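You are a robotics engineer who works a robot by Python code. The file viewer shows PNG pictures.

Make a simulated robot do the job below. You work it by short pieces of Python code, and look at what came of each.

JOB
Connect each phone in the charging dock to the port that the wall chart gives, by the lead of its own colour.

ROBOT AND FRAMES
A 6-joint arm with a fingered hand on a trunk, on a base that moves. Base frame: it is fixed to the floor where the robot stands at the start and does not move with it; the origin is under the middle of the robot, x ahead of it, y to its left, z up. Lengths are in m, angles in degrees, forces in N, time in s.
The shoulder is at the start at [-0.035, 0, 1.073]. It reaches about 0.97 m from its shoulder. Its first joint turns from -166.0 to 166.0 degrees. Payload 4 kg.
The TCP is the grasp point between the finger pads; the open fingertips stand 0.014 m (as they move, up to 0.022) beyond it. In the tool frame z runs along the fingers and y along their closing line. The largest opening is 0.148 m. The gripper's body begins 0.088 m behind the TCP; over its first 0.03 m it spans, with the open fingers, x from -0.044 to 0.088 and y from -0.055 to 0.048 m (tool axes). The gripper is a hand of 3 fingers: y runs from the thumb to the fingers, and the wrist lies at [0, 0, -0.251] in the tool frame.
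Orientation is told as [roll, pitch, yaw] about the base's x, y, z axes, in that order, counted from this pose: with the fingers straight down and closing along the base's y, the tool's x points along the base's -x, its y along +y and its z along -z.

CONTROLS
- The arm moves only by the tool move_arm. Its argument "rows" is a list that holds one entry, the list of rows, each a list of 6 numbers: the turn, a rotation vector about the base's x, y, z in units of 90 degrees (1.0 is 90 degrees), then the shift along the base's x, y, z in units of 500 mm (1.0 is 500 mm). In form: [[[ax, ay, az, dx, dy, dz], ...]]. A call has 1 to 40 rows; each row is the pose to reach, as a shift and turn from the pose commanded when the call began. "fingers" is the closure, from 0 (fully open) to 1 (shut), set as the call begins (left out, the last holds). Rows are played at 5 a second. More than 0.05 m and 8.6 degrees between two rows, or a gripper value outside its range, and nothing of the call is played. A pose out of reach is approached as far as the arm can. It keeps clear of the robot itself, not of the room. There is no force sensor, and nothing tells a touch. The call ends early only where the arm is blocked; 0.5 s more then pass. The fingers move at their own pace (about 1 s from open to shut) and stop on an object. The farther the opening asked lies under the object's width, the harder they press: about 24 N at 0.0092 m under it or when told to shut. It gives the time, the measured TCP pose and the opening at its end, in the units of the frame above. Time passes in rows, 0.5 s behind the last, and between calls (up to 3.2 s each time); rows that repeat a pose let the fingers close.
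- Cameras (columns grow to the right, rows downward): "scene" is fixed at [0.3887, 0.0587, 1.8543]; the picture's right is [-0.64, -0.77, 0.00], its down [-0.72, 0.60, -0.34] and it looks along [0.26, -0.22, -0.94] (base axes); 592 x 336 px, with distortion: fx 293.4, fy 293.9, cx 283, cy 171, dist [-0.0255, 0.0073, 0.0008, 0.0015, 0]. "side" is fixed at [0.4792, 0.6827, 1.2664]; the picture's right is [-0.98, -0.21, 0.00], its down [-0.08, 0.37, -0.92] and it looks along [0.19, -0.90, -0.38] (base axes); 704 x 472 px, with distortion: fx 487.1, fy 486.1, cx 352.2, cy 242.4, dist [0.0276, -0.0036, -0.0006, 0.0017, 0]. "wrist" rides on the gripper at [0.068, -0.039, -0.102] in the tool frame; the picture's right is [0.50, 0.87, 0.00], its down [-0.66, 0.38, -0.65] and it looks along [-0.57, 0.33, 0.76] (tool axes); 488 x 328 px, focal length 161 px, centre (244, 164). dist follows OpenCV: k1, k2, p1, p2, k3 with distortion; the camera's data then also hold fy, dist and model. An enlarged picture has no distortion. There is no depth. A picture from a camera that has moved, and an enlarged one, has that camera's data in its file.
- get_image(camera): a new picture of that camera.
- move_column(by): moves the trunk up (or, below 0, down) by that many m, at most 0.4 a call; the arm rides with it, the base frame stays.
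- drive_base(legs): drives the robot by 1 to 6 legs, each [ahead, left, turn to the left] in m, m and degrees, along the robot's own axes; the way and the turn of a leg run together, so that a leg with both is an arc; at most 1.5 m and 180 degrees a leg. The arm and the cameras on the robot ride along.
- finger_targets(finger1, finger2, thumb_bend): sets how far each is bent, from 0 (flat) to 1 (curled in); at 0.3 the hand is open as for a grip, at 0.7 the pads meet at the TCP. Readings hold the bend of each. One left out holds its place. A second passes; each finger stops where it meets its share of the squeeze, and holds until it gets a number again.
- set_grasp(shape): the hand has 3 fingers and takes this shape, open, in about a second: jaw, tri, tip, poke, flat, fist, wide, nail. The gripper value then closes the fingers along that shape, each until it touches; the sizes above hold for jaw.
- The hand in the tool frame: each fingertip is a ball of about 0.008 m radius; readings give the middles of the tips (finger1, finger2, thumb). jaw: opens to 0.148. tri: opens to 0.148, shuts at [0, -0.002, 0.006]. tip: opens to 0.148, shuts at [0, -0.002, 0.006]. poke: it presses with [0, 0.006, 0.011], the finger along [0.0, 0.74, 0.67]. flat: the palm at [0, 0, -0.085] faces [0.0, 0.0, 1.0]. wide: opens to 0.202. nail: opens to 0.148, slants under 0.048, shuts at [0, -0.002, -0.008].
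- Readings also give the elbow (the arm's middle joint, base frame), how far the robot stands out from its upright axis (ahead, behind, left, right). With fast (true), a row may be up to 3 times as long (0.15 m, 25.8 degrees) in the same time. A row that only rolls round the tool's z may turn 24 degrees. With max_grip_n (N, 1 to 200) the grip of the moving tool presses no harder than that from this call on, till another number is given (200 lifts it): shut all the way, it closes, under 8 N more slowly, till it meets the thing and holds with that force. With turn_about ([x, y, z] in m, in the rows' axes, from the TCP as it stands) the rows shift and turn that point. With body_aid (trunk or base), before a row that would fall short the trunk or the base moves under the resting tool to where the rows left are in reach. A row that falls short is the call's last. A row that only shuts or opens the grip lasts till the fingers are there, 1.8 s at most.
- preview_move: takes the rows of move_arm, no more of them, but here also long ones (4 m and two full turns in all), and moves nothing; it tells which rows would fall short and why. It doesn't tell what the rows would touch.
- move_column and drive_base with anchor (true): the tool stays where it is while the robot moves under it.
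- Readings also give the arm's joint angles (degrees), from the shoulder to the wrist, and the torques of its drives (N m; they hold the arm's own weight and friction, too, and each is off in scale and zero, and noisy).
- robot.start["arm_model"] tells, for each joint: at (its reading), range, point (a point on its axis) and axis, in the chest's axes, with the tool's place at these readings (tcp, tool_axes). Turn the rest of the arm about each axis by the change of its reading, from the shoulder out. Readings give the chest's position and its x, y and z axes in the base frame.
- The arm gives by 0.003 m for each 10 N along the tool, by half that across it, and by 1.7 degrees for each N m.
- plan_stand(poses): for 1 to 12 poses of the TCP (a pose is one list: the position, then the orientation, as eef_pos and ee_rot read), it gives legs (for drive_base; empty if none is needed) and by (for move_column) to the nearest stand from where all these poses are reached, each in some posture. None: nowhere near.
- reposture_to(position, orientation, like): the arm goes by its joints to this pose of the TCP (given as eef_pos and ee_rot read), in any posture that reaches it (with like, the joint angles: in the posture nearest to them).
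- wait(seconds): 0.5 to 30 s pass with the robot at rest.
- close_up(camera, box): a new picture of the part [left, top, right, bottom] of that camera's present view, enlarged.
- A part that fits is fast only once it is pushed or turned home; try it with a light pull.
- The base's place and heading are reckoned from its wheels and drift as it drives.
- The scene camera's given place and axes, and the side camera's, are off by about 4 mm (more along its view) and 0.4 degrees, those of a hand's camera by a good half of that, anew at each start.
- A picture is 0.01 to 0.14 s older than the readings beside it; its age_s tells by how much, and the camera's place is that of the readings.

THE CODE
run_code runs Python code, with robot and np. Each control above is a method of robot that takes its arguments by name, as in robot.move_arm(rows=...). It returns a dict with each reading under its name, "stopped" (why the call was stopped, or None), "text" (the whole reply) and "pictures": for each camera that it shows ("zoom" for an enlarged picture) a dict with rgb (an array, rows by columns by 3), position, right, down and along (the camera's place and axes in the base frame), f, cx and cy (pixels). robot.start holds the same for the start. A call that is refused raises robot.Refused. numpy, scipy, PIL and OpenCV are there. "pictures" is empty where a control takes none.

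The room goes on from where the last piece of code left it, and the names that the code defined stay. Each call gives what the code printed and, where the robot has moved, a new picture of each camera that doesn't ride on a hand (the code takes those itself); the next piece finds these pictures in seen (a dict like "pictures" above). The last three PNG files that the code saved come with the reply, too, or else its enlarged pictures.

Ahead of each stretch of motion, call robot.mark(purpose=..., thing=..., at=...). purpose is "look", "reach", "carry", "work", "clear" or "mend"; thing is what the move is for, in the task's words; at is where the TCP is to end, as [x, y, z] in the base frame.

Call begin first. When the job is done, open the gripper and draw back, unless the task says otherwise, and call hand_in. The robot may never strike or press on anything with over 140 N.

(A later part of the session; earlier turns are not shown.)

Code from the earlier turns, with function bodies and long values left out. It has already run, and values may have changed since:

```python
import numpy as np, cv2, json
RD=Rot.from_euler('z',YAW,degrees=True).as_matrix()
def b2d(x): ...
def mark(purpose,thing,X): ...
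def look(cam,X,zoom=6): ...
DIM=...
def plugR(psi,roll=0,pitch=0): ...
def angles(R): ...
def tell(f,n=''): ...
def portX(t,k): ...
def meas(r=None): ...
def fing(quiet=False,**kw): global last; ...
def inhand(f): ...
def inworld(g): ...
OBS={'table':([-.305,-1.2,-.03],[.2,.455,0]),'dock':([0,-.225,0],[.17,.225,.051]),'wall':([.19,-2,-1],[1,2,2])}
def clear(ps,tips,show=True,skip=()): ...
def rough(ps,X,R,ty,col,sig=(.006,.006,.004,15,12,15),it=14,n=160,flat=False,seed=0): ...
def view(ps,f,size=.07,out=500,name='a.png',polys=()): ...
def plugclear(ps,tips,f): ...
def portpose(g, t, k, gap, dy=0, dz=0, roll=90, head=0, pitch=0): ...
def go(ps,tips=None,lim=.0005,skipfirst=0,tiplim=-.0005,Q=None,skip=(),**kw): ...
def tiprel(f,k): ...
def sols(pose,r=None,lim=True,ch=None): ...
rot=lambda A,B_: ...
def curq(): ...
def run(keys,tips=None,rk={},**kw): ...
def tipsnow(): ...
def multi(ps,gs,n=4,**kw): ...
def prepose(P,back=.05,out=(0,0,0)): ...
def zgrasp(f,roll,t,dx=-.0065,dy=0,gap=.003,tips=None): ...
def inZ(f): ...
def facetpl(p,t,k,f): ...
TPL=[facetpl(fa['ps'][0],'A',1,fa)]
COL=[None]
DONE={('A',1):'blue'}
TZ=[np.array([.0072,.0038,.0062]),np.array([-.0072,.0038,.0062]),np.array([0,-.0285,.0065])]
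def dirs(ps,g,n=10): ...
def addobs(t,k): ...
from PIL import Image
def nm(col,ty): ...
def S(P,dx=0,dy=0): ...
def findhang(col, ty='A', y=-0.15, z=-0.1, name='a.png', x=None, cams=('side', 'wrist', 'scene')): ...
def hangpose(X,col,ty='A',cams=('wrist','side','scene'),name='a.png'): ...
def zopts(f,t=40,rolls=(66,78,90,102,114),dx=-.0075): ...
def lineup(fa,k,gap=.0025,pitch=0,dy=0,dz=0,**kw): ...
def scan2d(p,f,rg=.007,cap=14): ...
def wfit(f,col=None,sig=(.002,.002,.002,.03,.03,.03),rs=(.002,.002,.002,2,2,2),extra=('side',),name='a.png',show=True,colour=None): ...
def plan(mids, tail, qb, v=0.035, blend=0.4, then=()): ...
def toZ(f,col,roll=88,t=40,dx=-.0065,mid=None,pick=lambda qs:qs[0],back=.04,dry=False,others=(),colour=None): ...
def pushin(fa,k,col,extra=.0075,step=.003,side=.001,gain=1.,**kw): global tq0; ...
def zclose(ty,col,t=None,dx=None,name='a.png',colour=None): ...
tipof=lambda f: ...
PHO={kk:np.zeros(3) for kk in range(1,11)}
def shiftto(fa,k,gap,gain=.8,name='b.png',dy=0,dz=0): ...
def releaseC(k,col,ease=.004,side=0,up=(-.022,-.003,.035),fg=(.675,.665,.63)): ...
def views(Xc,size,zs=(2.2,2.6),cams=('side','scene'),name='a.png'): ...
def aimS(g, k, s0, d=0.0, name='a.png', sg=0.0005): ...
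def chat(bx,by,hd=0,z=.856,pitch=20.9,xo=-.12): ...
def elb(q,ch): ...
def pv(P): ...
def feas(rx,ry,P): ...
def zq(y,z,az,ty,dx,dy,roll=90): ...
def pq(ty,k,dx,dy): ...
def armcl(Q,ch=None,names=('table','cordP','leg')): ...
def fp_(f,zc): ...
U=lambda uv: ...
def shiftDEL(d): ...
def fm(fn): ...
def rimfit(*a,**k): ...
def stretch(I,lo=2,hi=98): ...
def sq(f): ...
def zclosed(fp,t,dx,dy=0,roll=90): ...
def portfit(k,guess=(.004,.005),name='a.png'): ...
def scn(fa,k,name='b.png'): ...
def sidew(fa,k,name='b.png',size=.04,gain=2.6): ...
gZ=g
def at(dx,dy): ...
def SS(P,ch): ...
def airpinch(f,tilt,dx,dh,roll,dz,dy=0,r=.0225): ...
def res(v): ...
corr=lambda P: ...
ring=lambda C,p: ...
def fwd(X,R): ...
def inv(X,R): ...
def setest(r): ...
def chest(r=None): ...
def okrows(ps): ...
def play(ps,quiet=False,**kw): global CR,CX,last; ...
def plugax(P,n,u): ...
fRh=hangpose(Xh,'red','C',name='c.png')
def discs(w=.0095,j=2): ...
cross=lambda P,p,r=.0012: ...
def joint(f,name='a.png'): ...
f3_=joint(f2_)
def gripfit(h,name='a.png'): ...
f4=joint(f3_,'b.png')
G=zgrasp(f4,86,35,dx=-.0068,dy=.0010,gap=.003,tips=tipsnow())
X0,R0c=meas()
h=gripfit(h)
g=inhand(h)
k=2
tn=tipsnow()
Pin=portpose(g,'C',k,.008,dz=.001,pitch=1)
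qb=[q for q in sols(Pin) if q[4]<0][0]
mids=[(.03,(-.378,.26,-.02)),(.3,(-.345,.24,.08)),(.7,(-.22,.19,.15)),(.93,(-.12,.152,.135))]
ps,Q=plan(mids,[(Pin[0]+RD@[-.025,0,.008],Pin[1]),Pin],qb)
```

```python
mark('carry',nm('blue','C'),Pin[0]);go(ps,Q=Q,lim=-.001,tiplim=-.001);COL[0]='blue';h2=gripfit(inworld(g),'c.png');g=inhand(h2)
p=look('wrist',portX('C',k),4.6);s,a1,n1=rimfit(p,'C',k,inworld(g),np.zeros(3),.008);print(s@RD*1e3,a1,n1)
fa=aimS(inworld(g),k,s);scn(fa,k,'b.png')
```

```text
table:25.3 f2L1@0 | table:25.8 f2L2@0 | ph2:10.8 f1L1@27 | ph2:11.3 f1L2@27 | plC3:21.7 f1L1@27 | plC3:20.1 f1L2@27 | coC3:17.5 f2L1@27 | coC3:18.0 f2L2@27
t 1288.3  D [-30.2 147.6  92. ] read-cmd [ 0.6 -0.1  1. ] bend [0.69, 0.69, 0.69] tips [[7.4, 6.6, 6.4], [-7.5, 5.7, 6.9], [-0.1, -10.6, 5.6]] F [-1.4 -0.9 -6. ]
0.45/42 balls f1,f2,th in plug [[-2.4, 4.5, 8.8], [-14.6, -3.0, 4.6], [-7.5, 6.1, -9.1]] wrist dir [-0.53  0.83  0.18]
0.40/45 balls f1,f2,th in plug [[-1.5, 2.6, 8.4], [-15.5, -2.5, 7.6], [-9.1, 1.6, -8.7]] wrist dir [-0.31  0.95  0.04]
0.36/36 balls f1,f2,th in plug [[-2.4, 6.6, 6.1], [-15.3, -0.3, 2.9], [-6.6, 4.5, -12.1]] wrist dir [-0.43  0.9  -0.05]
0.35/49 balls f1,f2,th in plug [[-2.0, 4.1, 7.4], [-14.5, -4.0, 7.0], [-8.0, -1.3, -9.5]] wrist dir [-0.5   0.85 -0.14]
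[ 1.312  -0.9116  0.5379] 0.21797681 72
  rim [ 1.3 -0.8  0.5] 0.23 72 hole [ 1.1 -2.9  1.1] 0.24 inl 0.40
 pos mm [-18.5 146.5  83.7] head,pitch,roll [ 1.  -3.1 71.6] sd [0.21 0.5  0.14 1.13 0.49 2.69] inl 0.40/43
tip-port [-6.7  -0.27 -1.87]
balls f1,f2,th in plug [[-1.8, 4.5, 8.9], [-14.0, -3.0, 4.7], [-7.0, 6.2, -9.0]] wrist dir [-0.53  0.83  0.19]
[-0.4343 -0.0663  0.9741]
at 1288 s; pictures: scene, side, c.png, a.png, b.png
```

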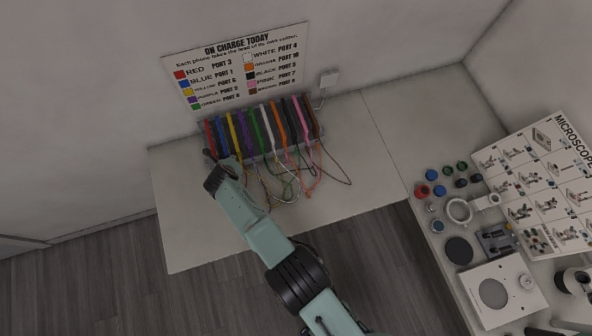

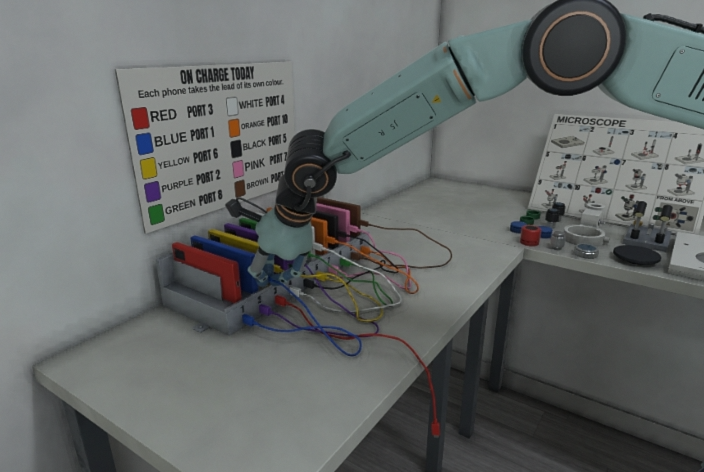

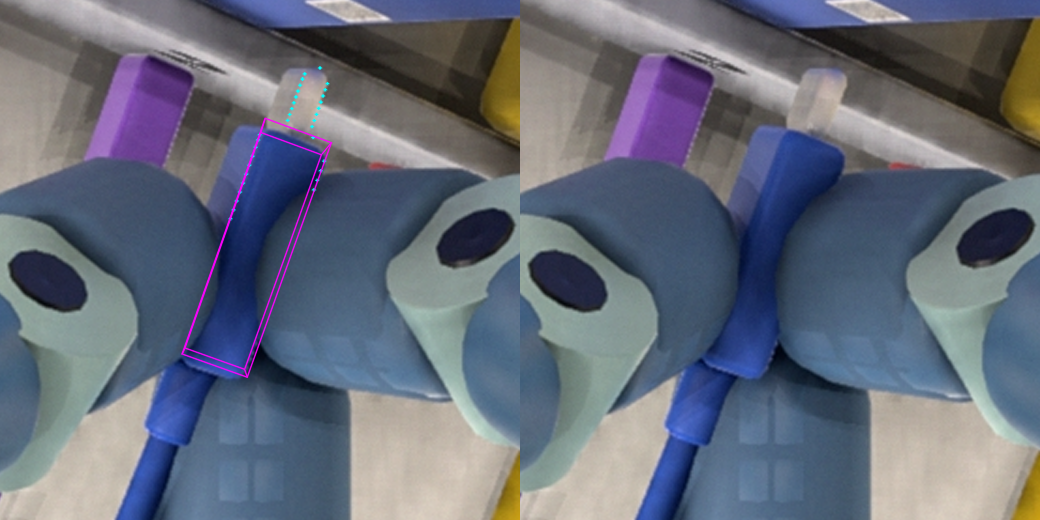

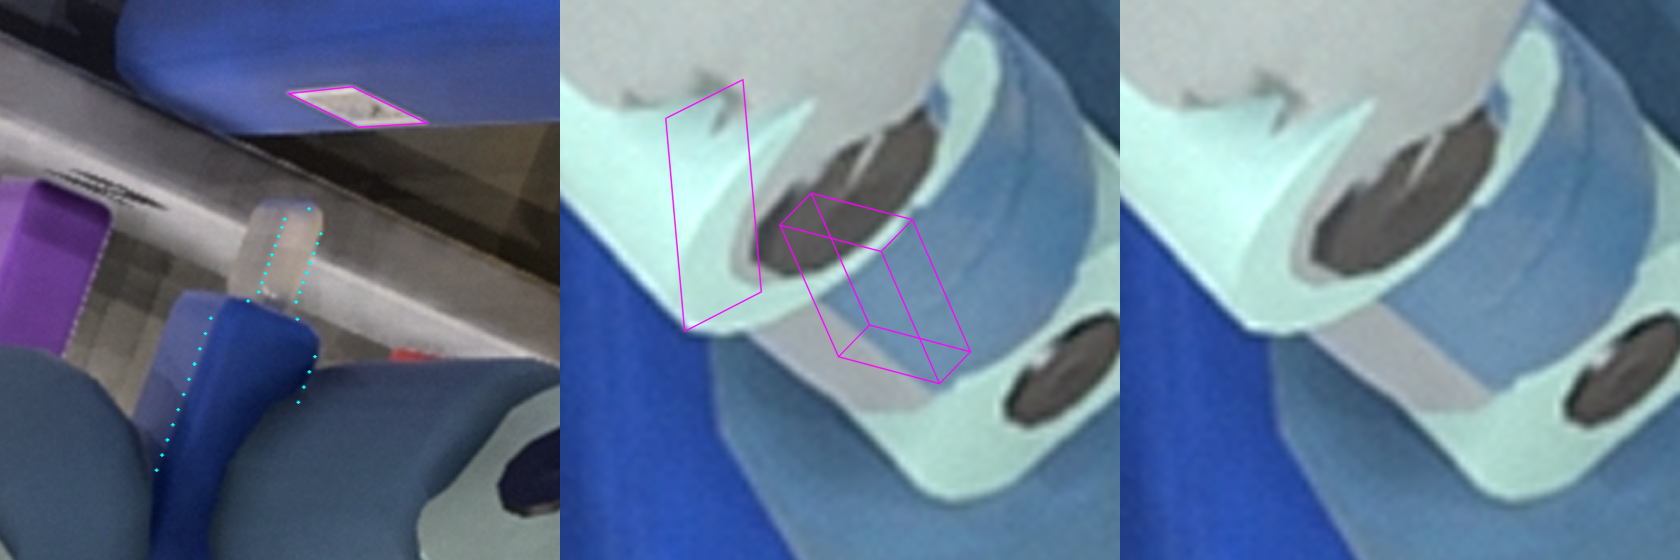

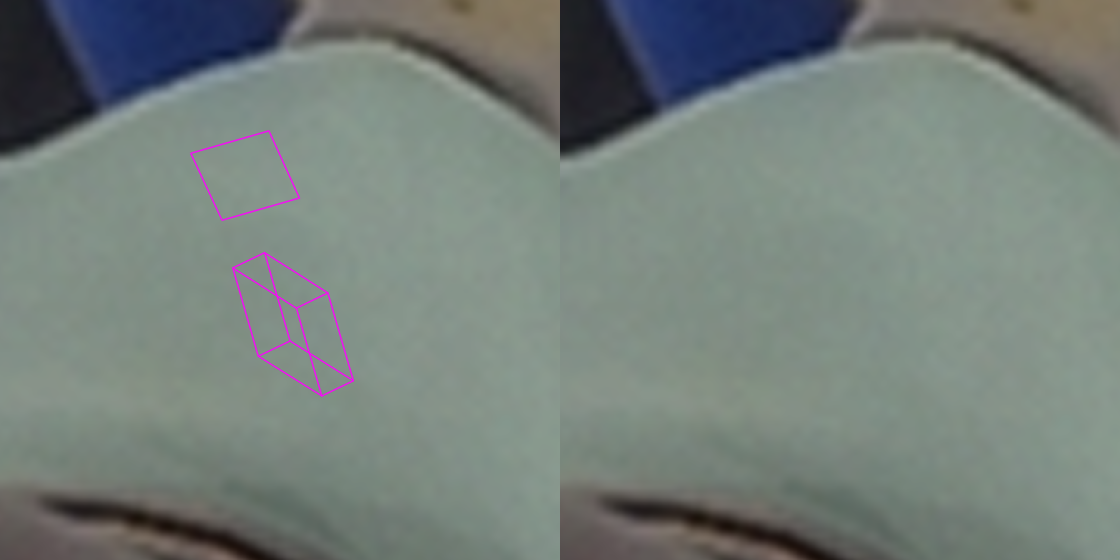

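```python
g0=inhand(h) if False else None
gq=dict(X=gZ['X'],R=gZ['R'],ty='C',d=DIM['C'])
X0,R0c=meas();Rg=R0c.T@plugR(0,90,1)
P_=portpose  # planned: plug straight at the port
gw=dict(X=portX('C',k)+RD@np.array([-.008-.0179,.0025,.001]),R=plugR(0,90,1),ty='C',d=DIM['C']);p=look('wrist',gw['X'],4.6)
rs=[multi([p],[dict(gw,X=gw['X']+RD@np.array([a,b,0]))],n=2,spread=(.0004,2),sig=(.0015,.0015,.001,.08,.08,.08)) for a in (-.0007,.0007) for b in (-.0007,0,.0007)];rs.sort(key=lambda c:-c['inl'])
for c_ in rs: print('%.2f/%d'%(c_['inl'],c_['n']),angles(c_['R']).round(1),end=' ');inZ(c_)
g=inhand(rs[0]);fa=aimS(inworld(g),k,s);Image.open('a.png').crop((0,0,560,560)).save('a.png');sidew(fa,k,'c.png',size=.05,gain=2.2)
```

```text
0.75/48 [-0.2  0.3 87.5] balls f1,f2,th in plug [[-1.2, 3.8, 9.9], [-13.9, -3.8, 8.2], [-7.0, 0.9, -7.7]] wrist dir [-0.48  0.88 -0.03]
0.74/46 [-0.2  0.2 87.8] balls f1,f2,th in plug [[-1.2, 4.4, 9.7], [-14.0, -3.2, 8.0], [-7.0, 1.4, -7.9]] wrist dir [-0.48  0.88 -0.04]
0.74/46 [-0.2  0.3 87.8] balls f1,f2,th in plug [[-1.2, 4.3, 9.7], [-14.0, -3.3, 8.0], [-7.0, 1.3, -7.9]] wrist dir [-0.48  0.88 -0.04]
0.74/42 [ 0.   0.8 88. ] balls f1,f2,th in plug [[-1.3, 4.8, 9.6], [-14.1, -2.7, 7.9], [-7.0, 1.8, -8.0]] wrist dir [-0.47  0.88 -0.04]
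0.72/47 [-0.1  0.4 87.8] balls f1,f2,th in plug [[-1.2, 4.3, 9.8], [-14.0, -3.3, 8.0], [-7.0, 1.3, -7.9]] wrist dir [-0.48  0.88 -0.04]
0.70/46 [ 0.7  2.9 87.1] balls f1,f2,th in plug [[-2.2, 3.9, 9.9], [-15.2, -3.1, 7.9], [-7.9, 1.4, -7.8]] wrist dir [-0.44  0.9  -0.03]
  rim [ 1.3 -0.8  0.5] 0.22 72 hole [ 1.  -3.   1.2] 0.24 inl 0.73
 pos mm [-18.6 149.2  86.6] head,pitch,roll [-0.2  0.4 87.4] sd [0.08 0.47 0.14 0.75 0.43 1.3 ] inl 0.73/48
tip-port [-6.73  1.99  2.1 ]
balls f1,f2,th in plug [[-1.2, 3.8, 9.9], [-13.9, -3.8, 8.2], [-7.0, 0.9, -7.7]] wrist dir [-0.48  0.88 -0.03]
[-0.5733  0.5487  0.3815]
at 1288 s; pictures: a.png, c.png
```

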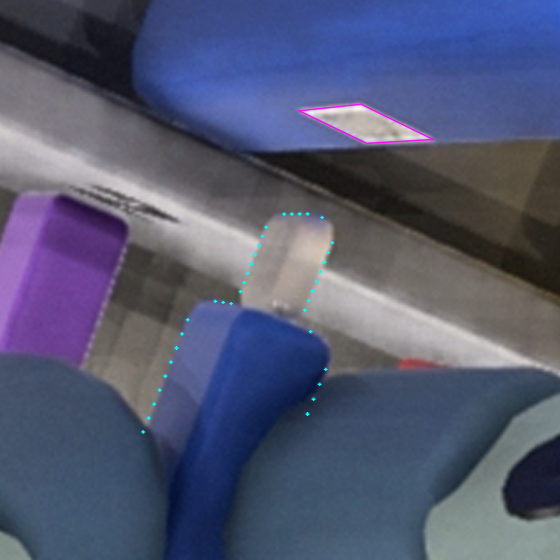

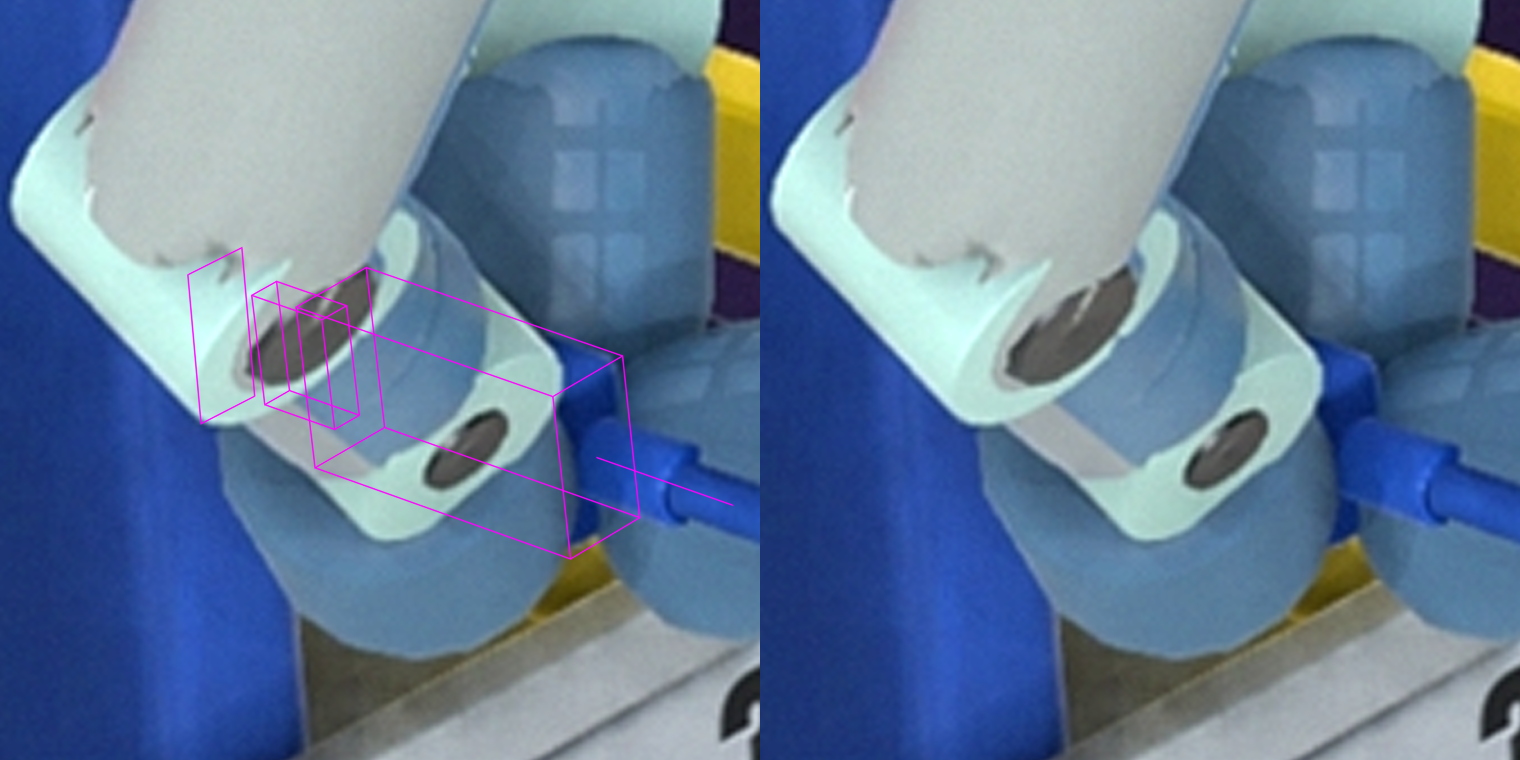

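```python
fa=lineup(fa,k,gap=.003,pitch=1);Image.open('a.png').crop((0,0,560,560)).save('a.png');sidew(fa,k,'c.png',size=.05,gain=2.2);print(curq().round())
```

```text
dock:28.1 nail1@1 | ph2:9.6 f1L1@1 | ph2:10.1 f1L2@1 | plC3:17.6 f1L1@1 | plC3:17.7 f1L2@1 | coC3:15.6 f2L1@1 | coC3:16.1 f2L2@1
  rim [ 0.6 -0.2  0.2] 0.23 72 hole [ 3.7 -2.   1.1] 0.28 inl 0.68
 pos mm [-15.6 147.8  84.1] head,pitch,roll [-0.1  0.5 90.7] sd [0.09 0.47 0.15 0.73 0.5  1.54] inl 0.68/47
tip-port [-3.73  0.67 -0.31]
balls f1,f2,th in plug [[-1.1, 3.8, 9.9], [-13.8, -4.0, 8.3], [-7.0, 0.6, -7.7]] wrist dir [-0.49  0.87 -0.04]
[-0.5763  0.55    0.3839]
[  3.  60.  58. 158. -31. -50.]
at 1289 s; pictures: scene, side, a.png, c.png
```

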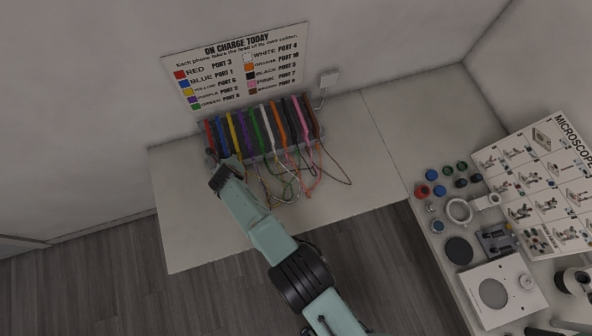

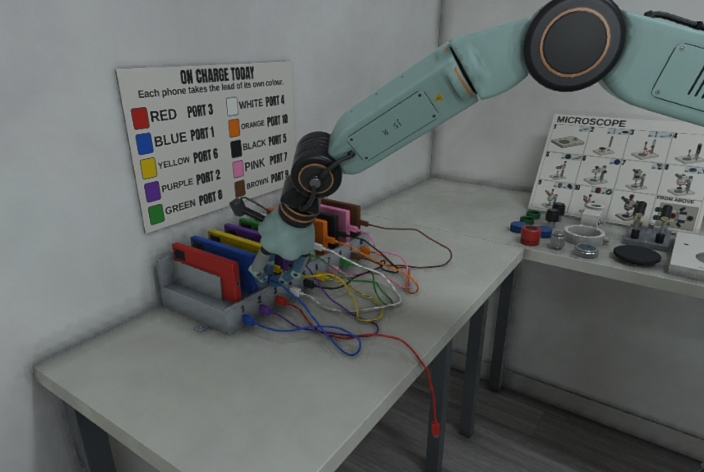

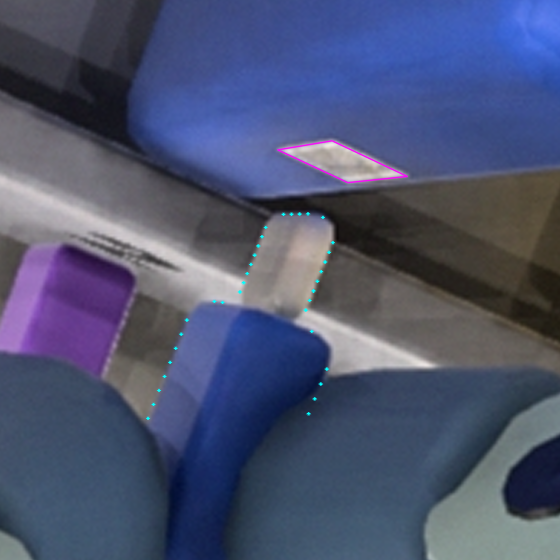

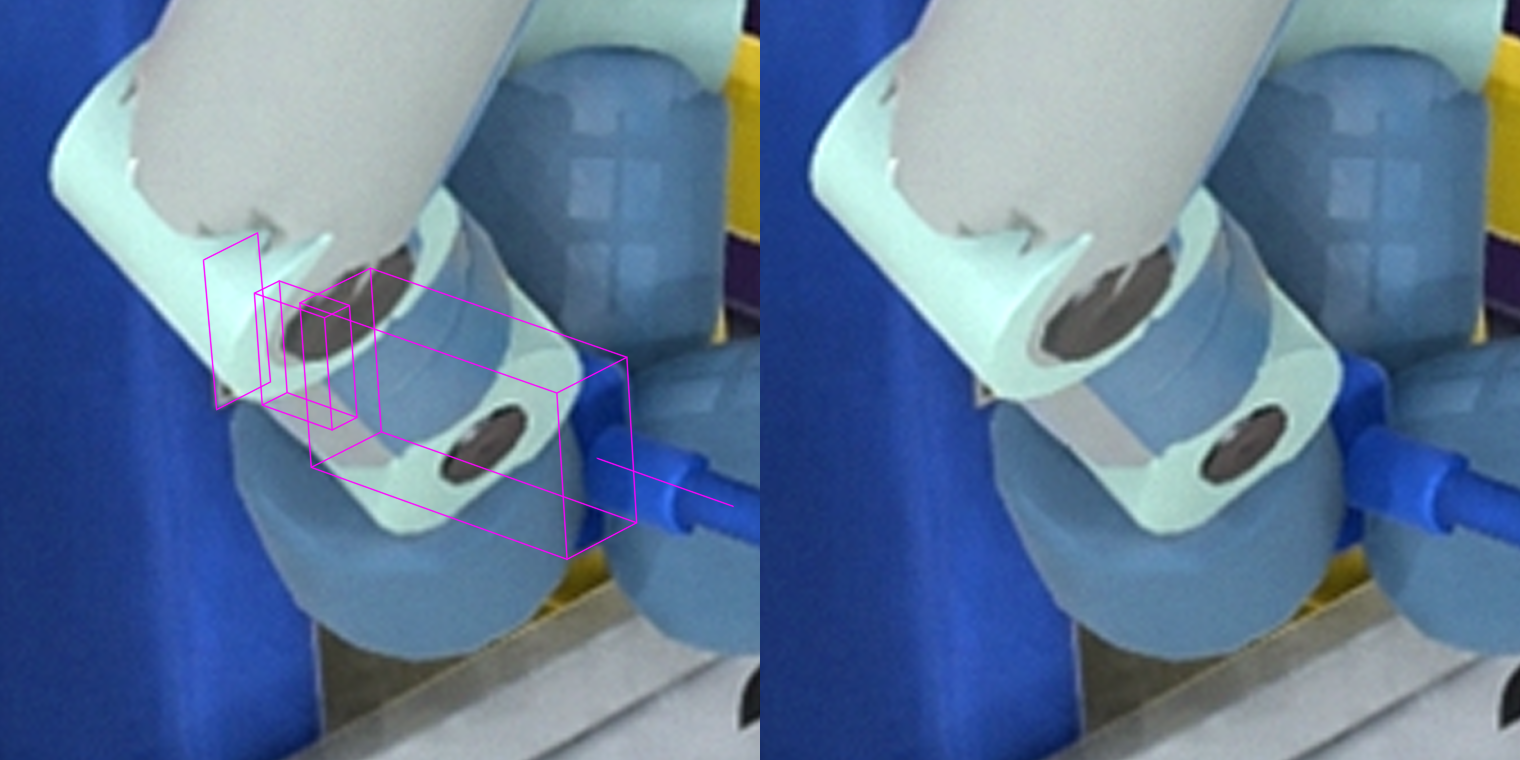

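```python
fa=shiftto(fa,k,.0018,gain=.85,name='a.png',dz=.0004,dy=.0001);Image.open('a.png').crop((0,0,560,560)).save('a.png');sidew(fa,k,'c.png',size=.05,gain=2.2)
```

```text
rim [ 0.4 -0.2  0.2] 0.23 64 hole [1.6 0.7 0.1] 0.28 inl 0.70
 pos mm [-14.  147.3  84.6] head,pitch,roll [-0.1  0.7 90.6] sd [0.17 0.48 0.15 0.71 0.74 2.41] inl 0.70/47
tip-port [-2.07  0.17  0.26]
balls f1,f2,th in plug [[-1.1, 3.8, 9.9], [-13.8, -3.9, 8.2], [-6.9, 0.7, -7.7]] wrist dir [-0.48  0.87 -0.04]
[-0.578   0.5505  0.3834]
at 1290 s; pictures: scene, side, a.png, c.png
```

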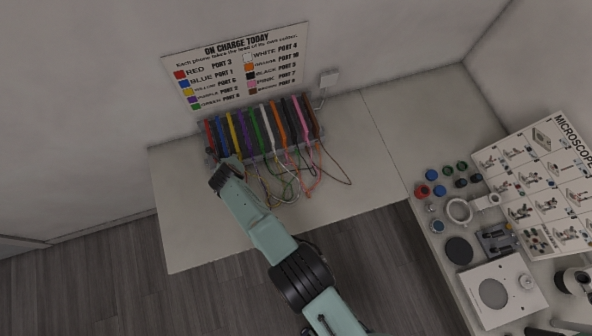

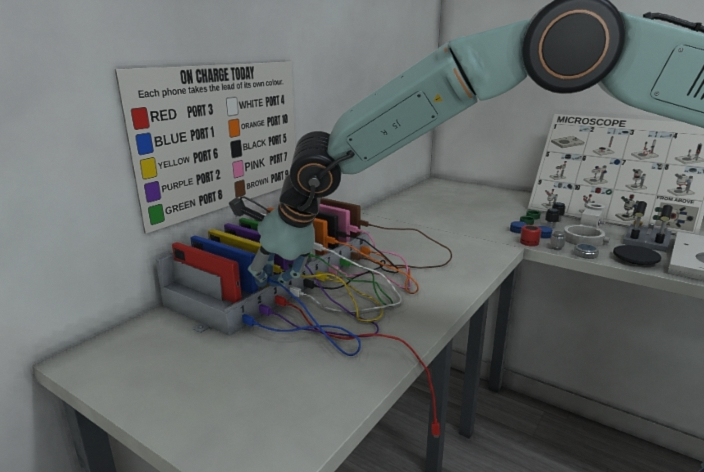

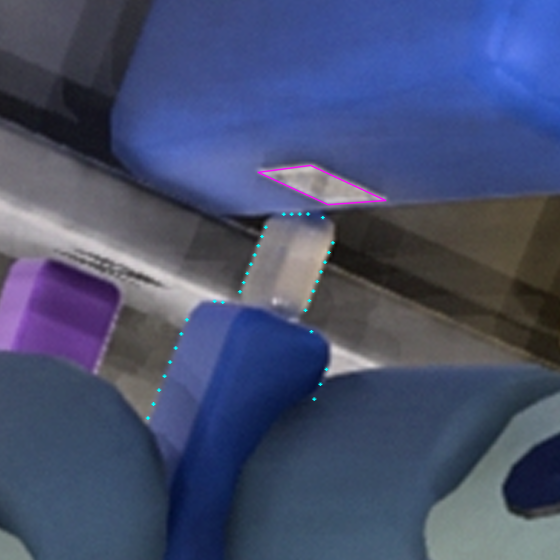

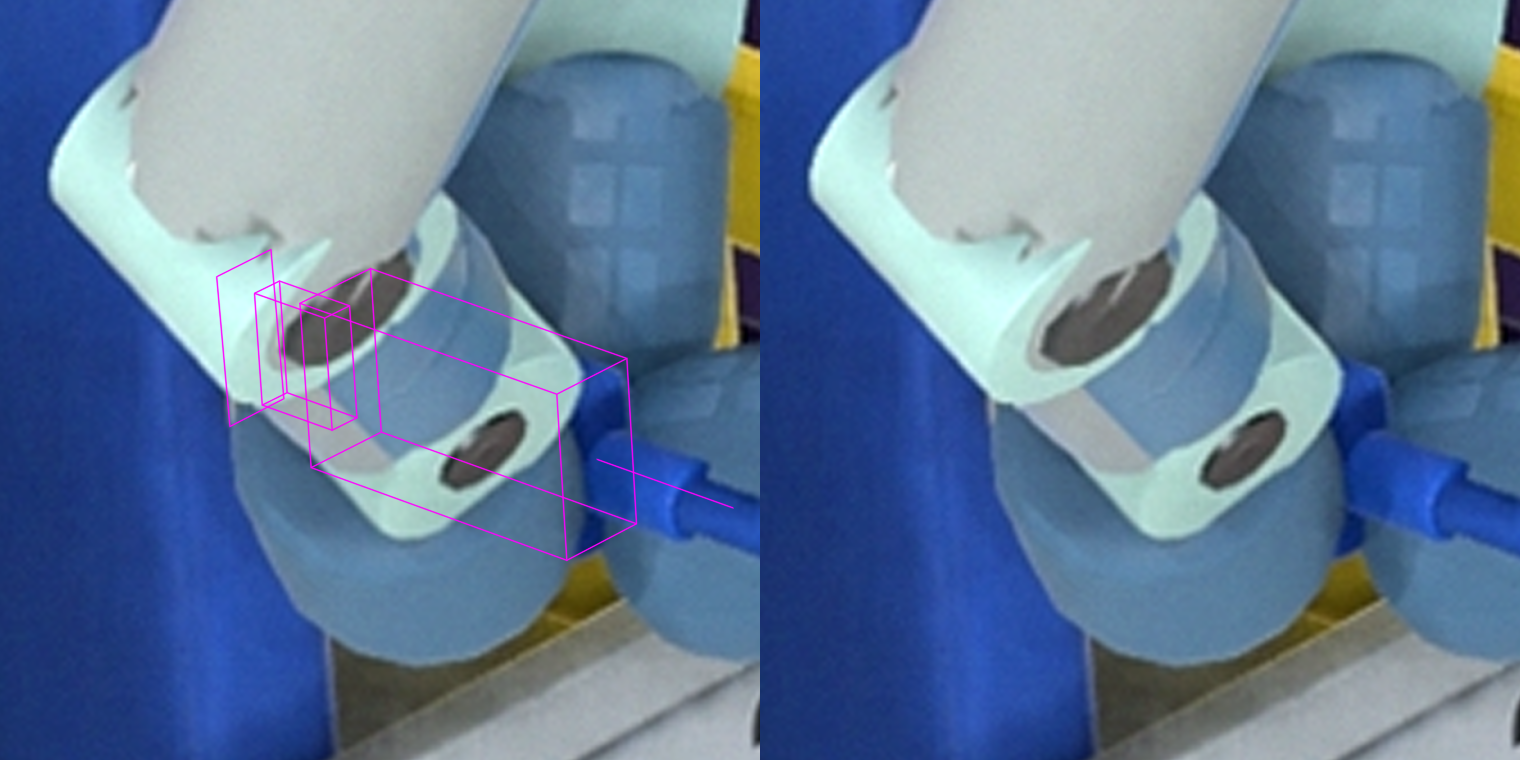

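```python
u=tipof(fa)-fa['ps'][0]['position'];u/=np.linalg.norm(u);fa=dict(fa,X=fa['X']+u*.0007);print(tiprel(fa,k)*1e3)
X0,R0c=meas();print(okrows([(X0+RD@np.array([x,-.004,0]),R0c) for x in (.008,.019)]),S((X0+RD@np.array([.019,-.004,0]),R0c)))
TPL[0]=facetpl(fa['ps'][0],'C',k,fa);h=pushin(fa,k,'blue',extra=.0068,side=.003,gain=.8,step=.0025)
```

```text
[-1.982  -0.0171 -0.4105]
True [[4, 63, 50, -19, 35, 126]]
t 1291.5  D [ -9.4 141.8  90.4] read-cmd [-4.6  1.3  0.4] bend [0.7, 0.69, 0.69] tips [[6.1, 5.0, 6.2], [-8.1, 5.4, 7.3], [-0.1, -10.6, 5.6]] F [-12.9   1.6  -0.2]
  rim weak 0 6
tip-port [-0.   0.2  0.1] [ 3.2 -0.2 90.2] shift [-4.4 -0.2  0.2] inl 0.29/41 rim 0.00/6 best [(0.0, 2, 2.04), (6.9, 10, 1.96), (0.0, 0, 1.96)]
balls f1,f2,th in plug [[5.5, 3.5, 10.5], [-6.2, -4.6, 9.4], [1.8, 0.9, -5.7]] wrist dir [-0.5   0.87 -0.06]
balls f1,f2,th in plug [[5.5, 3.5, 10.5], [-6.2, -4.6, 9.4], [1.8, 0.9, -5.7]] wrist dir [-0.5   0.87 -0.06]
at 1292 s; pictures: scene, side, a.png
```

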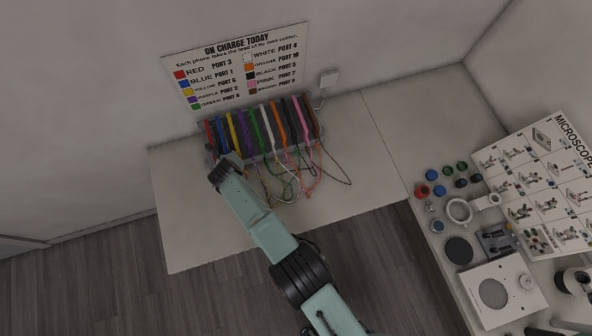

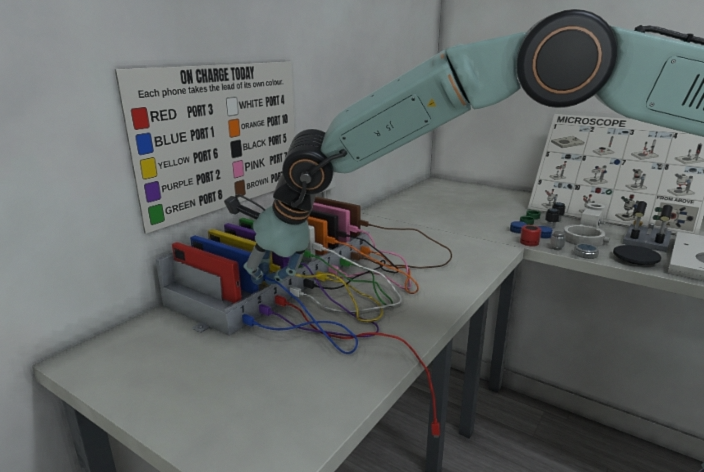

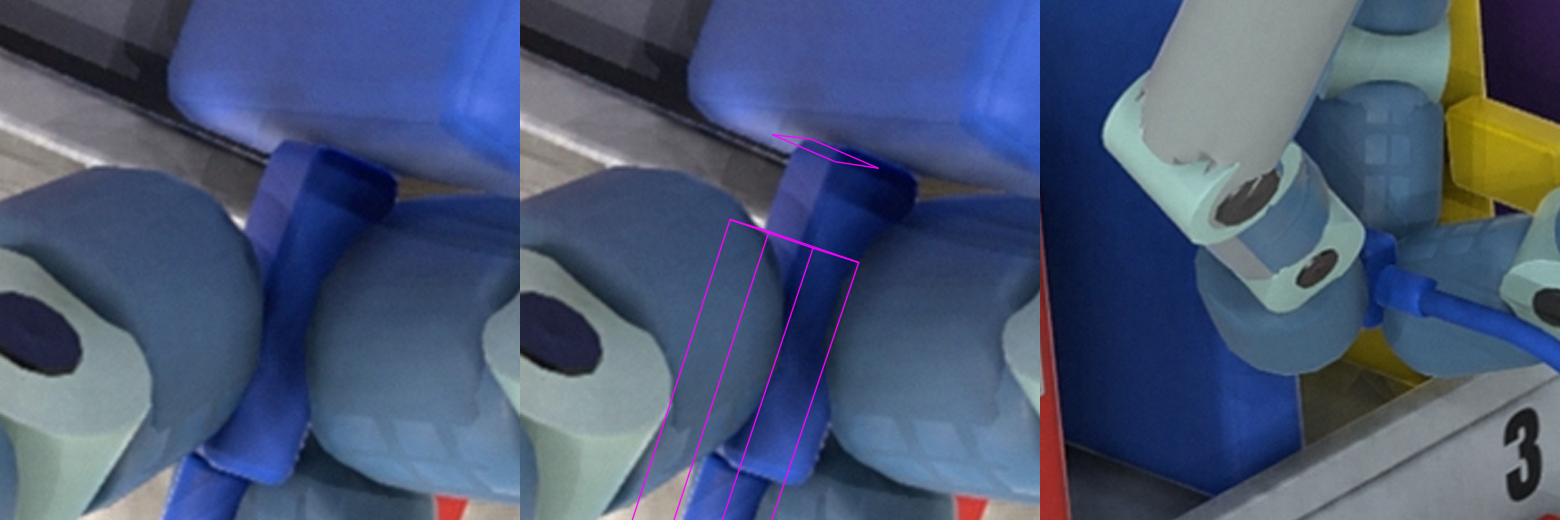

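```python
fs=releaseC(k,'blue',ease=.0055,side=.0025)
```

```text
dock:23.5 nail3@0 | ph2:5.3 f1L1@0 | ph2:4.0 f1L2@0 | plC3:18.1 f1L1@0 | plC3:16.3 f1L2@0 | coC3:10.1 f2L1@1 | coC3:10.6 f2L2@1
seat C 2 depth 6.3 of 6.4 [-0.3 -0.7] [-4.3 -2.3 91.2] inl 0.56/52
at 1295 s; pictures: scene, side, a.png
```

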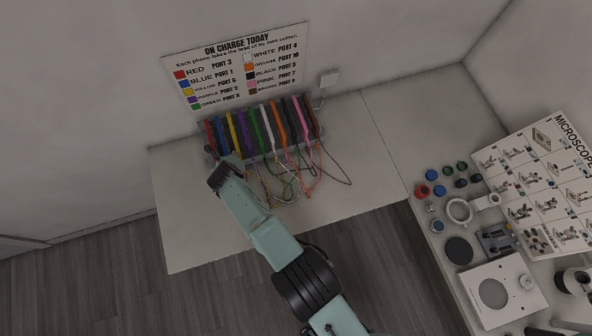

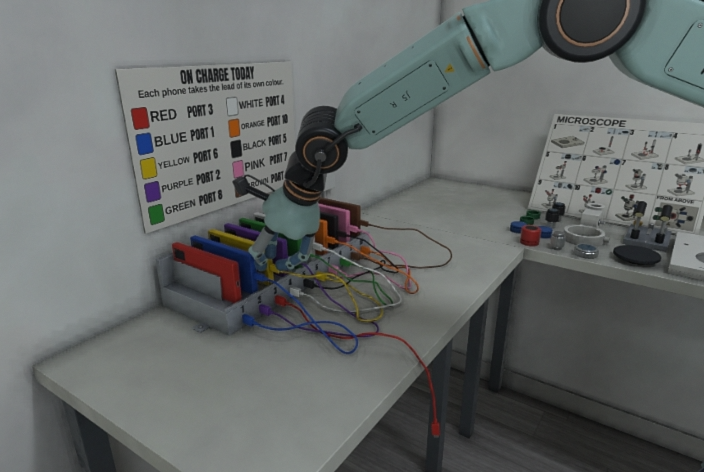

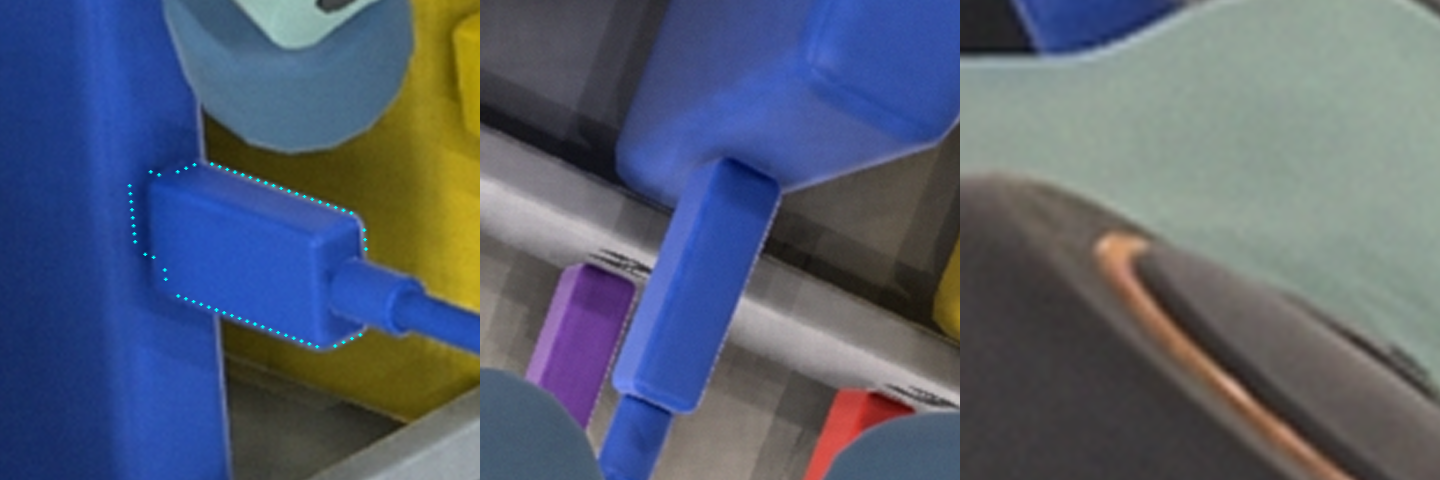

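```python
DONE[('C',2)]='blue';addobs('C',2)
Xh=findhang('red','C',y=.09,z=-.125,name='b.png',cams=('side','scene'));f=hangpose(Xh,'red','C',cams=('side','scene'),name='c.png');zopts(f,34,(78,90,102),dx=-.0067);views([-.17,.15,.02],.36,zs=(2.6,2.6))
```

```text
at [-323.   64. -158.] score 0.0045 2
 pos mm [-323.6   65.  -157.8] head,pitch,roll [166.2 -82.2  58.1] sd [1.08 0.22 1.37 3.46 1.18 0.39] inl 0.39/95
[[-0.1, -0.1, -0.0]] axes [[-0.13, 0.03, -0.99], [-0.94, -0.31, 0.11]]
at 1295 s; pictures: b.png, c.png, a.png
```

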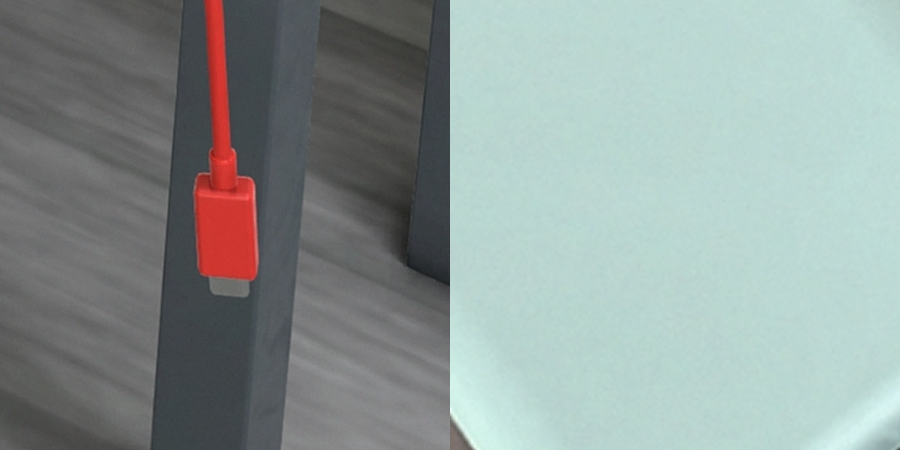

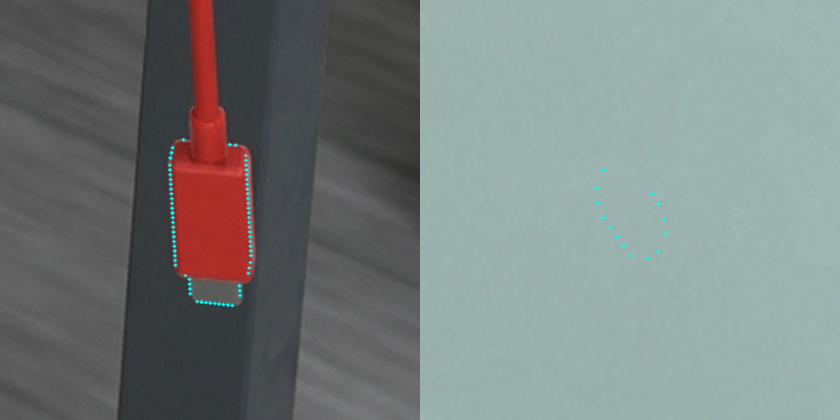

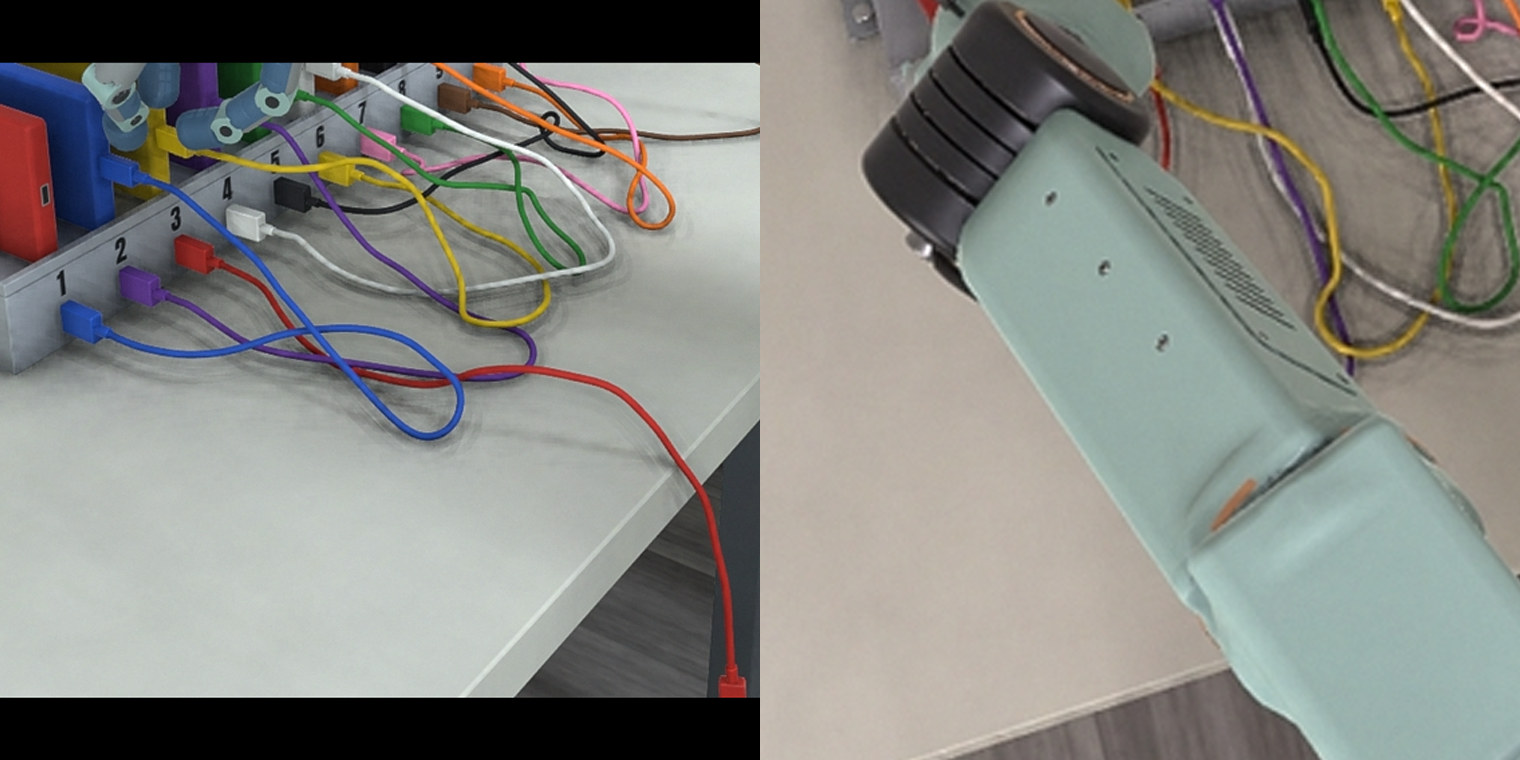

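```python
COL[0]='red';pS=look('side',fRh['X'],6);c_=scan2d(pS,fRh,.012)[0];f=multi([pS],[c_],n=4,spread=(.0006,3),sig=(.004,.004,.004,.1,.1,.1));tell(f);print((RD.T@f['R']).T[:2].round(2).tolist());view([pS],f,.06,out=420,name='a.png')
cordR=OBS.pop('cordR');OBS['cordR']=([-.335,.075,-.07],[-.29,.13,.03])
zopts(f,35,(84,90,96),dx=-.0067);print(curq().round())
mids=[(0,(-.10,.145,.17)),(.22,(-.325,.11,.125)),(.62,(-.41,.08,-.01))]
toZ(f,'red',88,35,-.0067,mid=mids,pick=lambda qs:[q for q in qs if q[4]<0][0],dry=True,back=.048)
G=zgrasp(f,88,35,dx=-.0067,gap=.005,tips=TZ);Pp=prepose(G,.048);ps,Q=plan(mids,[Pp],[q for q in sols(Pp) if q[4]<0][0]);print(Q.min(0).round(),Q.max(0).round(),armcl(Q,names=('table',)))
```

```text
pos mm [-334.5   90.5 -132.5] head,pitch,roll [-172.1  -83.9   81.6] sd [2.36 0.54 2.73 2.19 0.9  0.32] inl 0.63/83
[[-0.11, -0.01, -0.99], [-0.95, -0.28, 0.1]]
0 84 (9.3, 'f2L1', 'cordR') [[-6, 73, 121, 16, -69, -84]] wrist [-0.53  0.07  0.04]
0 90 (11.1, 'f2L1', 'cordR') [[-2, 74, 122, 7, -70, -86]] wrist [-0.52  0.05  0.04]
0 96 (12.7, 'f2L1', 'cordR') [[2, 74, 122, -2, -71, -89]] wrist [-0.52  0.03  0.04]
[  3.  55.  62. 159. -31. -51.]
rows 31 variant 0 7.8 from [159. -31. -51.] to [ 11. -75. -84.] twist (194, 205) q3 133.0
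plug (np.float64(0.0239), 'nail2', 30) (np.float64(0.3119), 'f2L1', 2) at grasp (10.5, 'f2L1', 'cordR') []
plC2:29.6 nail1@0 | coC2:23.6 nail2@0 | cordR:25.1 f1L1@17 | cordR:23.6 nail1@17
not played
rows 31 variant 0 7.8 from [159. -31. -51.] to [ 11. -75. -84.] twist (194, 205) q3 133.0
[-27.  32.  64.  11. -75. -84.] [  3.  70. 133. 159. -31. -51.] {'table': (np.float64(0.2), 30)}
at 1295 s; pictures: scene, side, a.png
```

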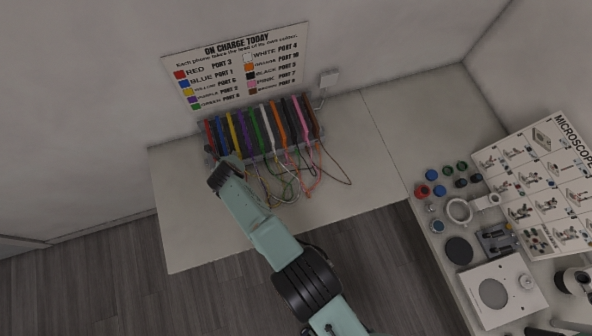

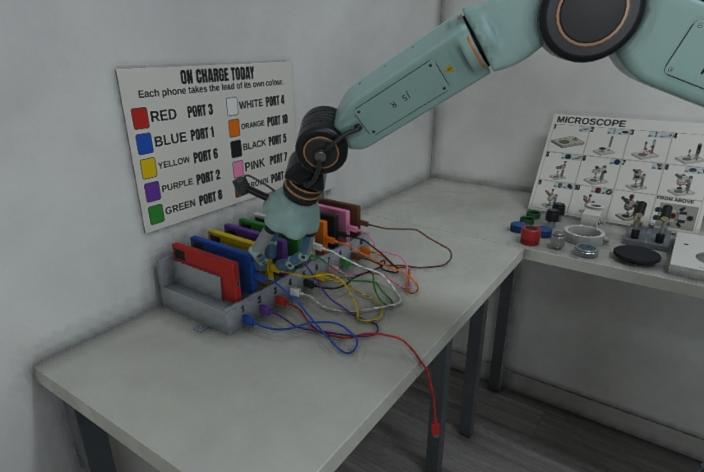

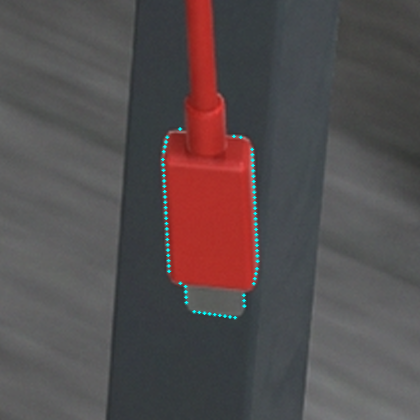

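```python
mark('reach',nm('red','C'),G[0]);fing(finger1=.70,finger2=.70,thumb_bend=.59,quiet=True);go(ps,tips=TZ,Q=Q);OBS.pop('cordR')
COL[0]='red';pS,pC=look('side',f['X'],6),look('scene',f['X'],6)
ft=multi([pS,pC],[f,rough([pS,pC],f['X'],f['R'],'C','red',(.004,.004,.004,4,4,6))],n=3,spread=(.0006,3),off=.0005);tell(ft);print((RD.T@ft['R']).T[:2].round(2).tolist());view([pS,pC],ft,.06,out=420,name='b.png')
f=wfit(ft,'red',rs=(.003,.003,.003,3,3,3),sig=(.002,.002,.002,.03,.03,.03),colour=True,extra=('scene','side'));print((RD.T@f['R']).T[:2].round(2).tolist())
```

```text
plC2:29.6 nail1@0 | coC2:23.6 nail2@0 | cordR:25.1 f1L1@17 | cordR:23.6 nail1@17
t 1302.3  D [-376.5   92.6  -90. ] read-cmd [0.7 1.8 0.9] bend [0.7, 0.69, 0.6] tips [[7.2, 3.9, 7.0], [-8.1, 4.2, 6.1], [-0.3, -28.2, 6.1]] F [ 20.4   4.8 -23.5]
 pos mm [-335.1   92.2 -130.9] head,pitch,roll [-165.   -84.2   87.1] sd [0.5  0.1  0.52 1.69 0.73 0.26] inl 0.70/99
[[-0.1, -0.03, -0.99], [-0.95, -0.31, 0.1]]
 pos mm [-336.2   90.3 -132.5] head,pitch,roll [-166.   -84.6   82.7] sd [0.72 1.52 0.06 0.56 0.18 1.67] inl 0.75/84
  moved [ 1.7  1.5 -1.5]
balls f1,f2,th in plug [[-28.7, 38.5, 21.1], [-41.7, 30.3, 20.2], [-35.1, 39.0, -11.3]] wrist dir [-0.58  0.81  0.1 ]
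[[-0.09, -0.02, -1.0], [-0.93, -0.36, 0.09]]
at 1302 s; pictures: scene, side, b.png, a.png
```

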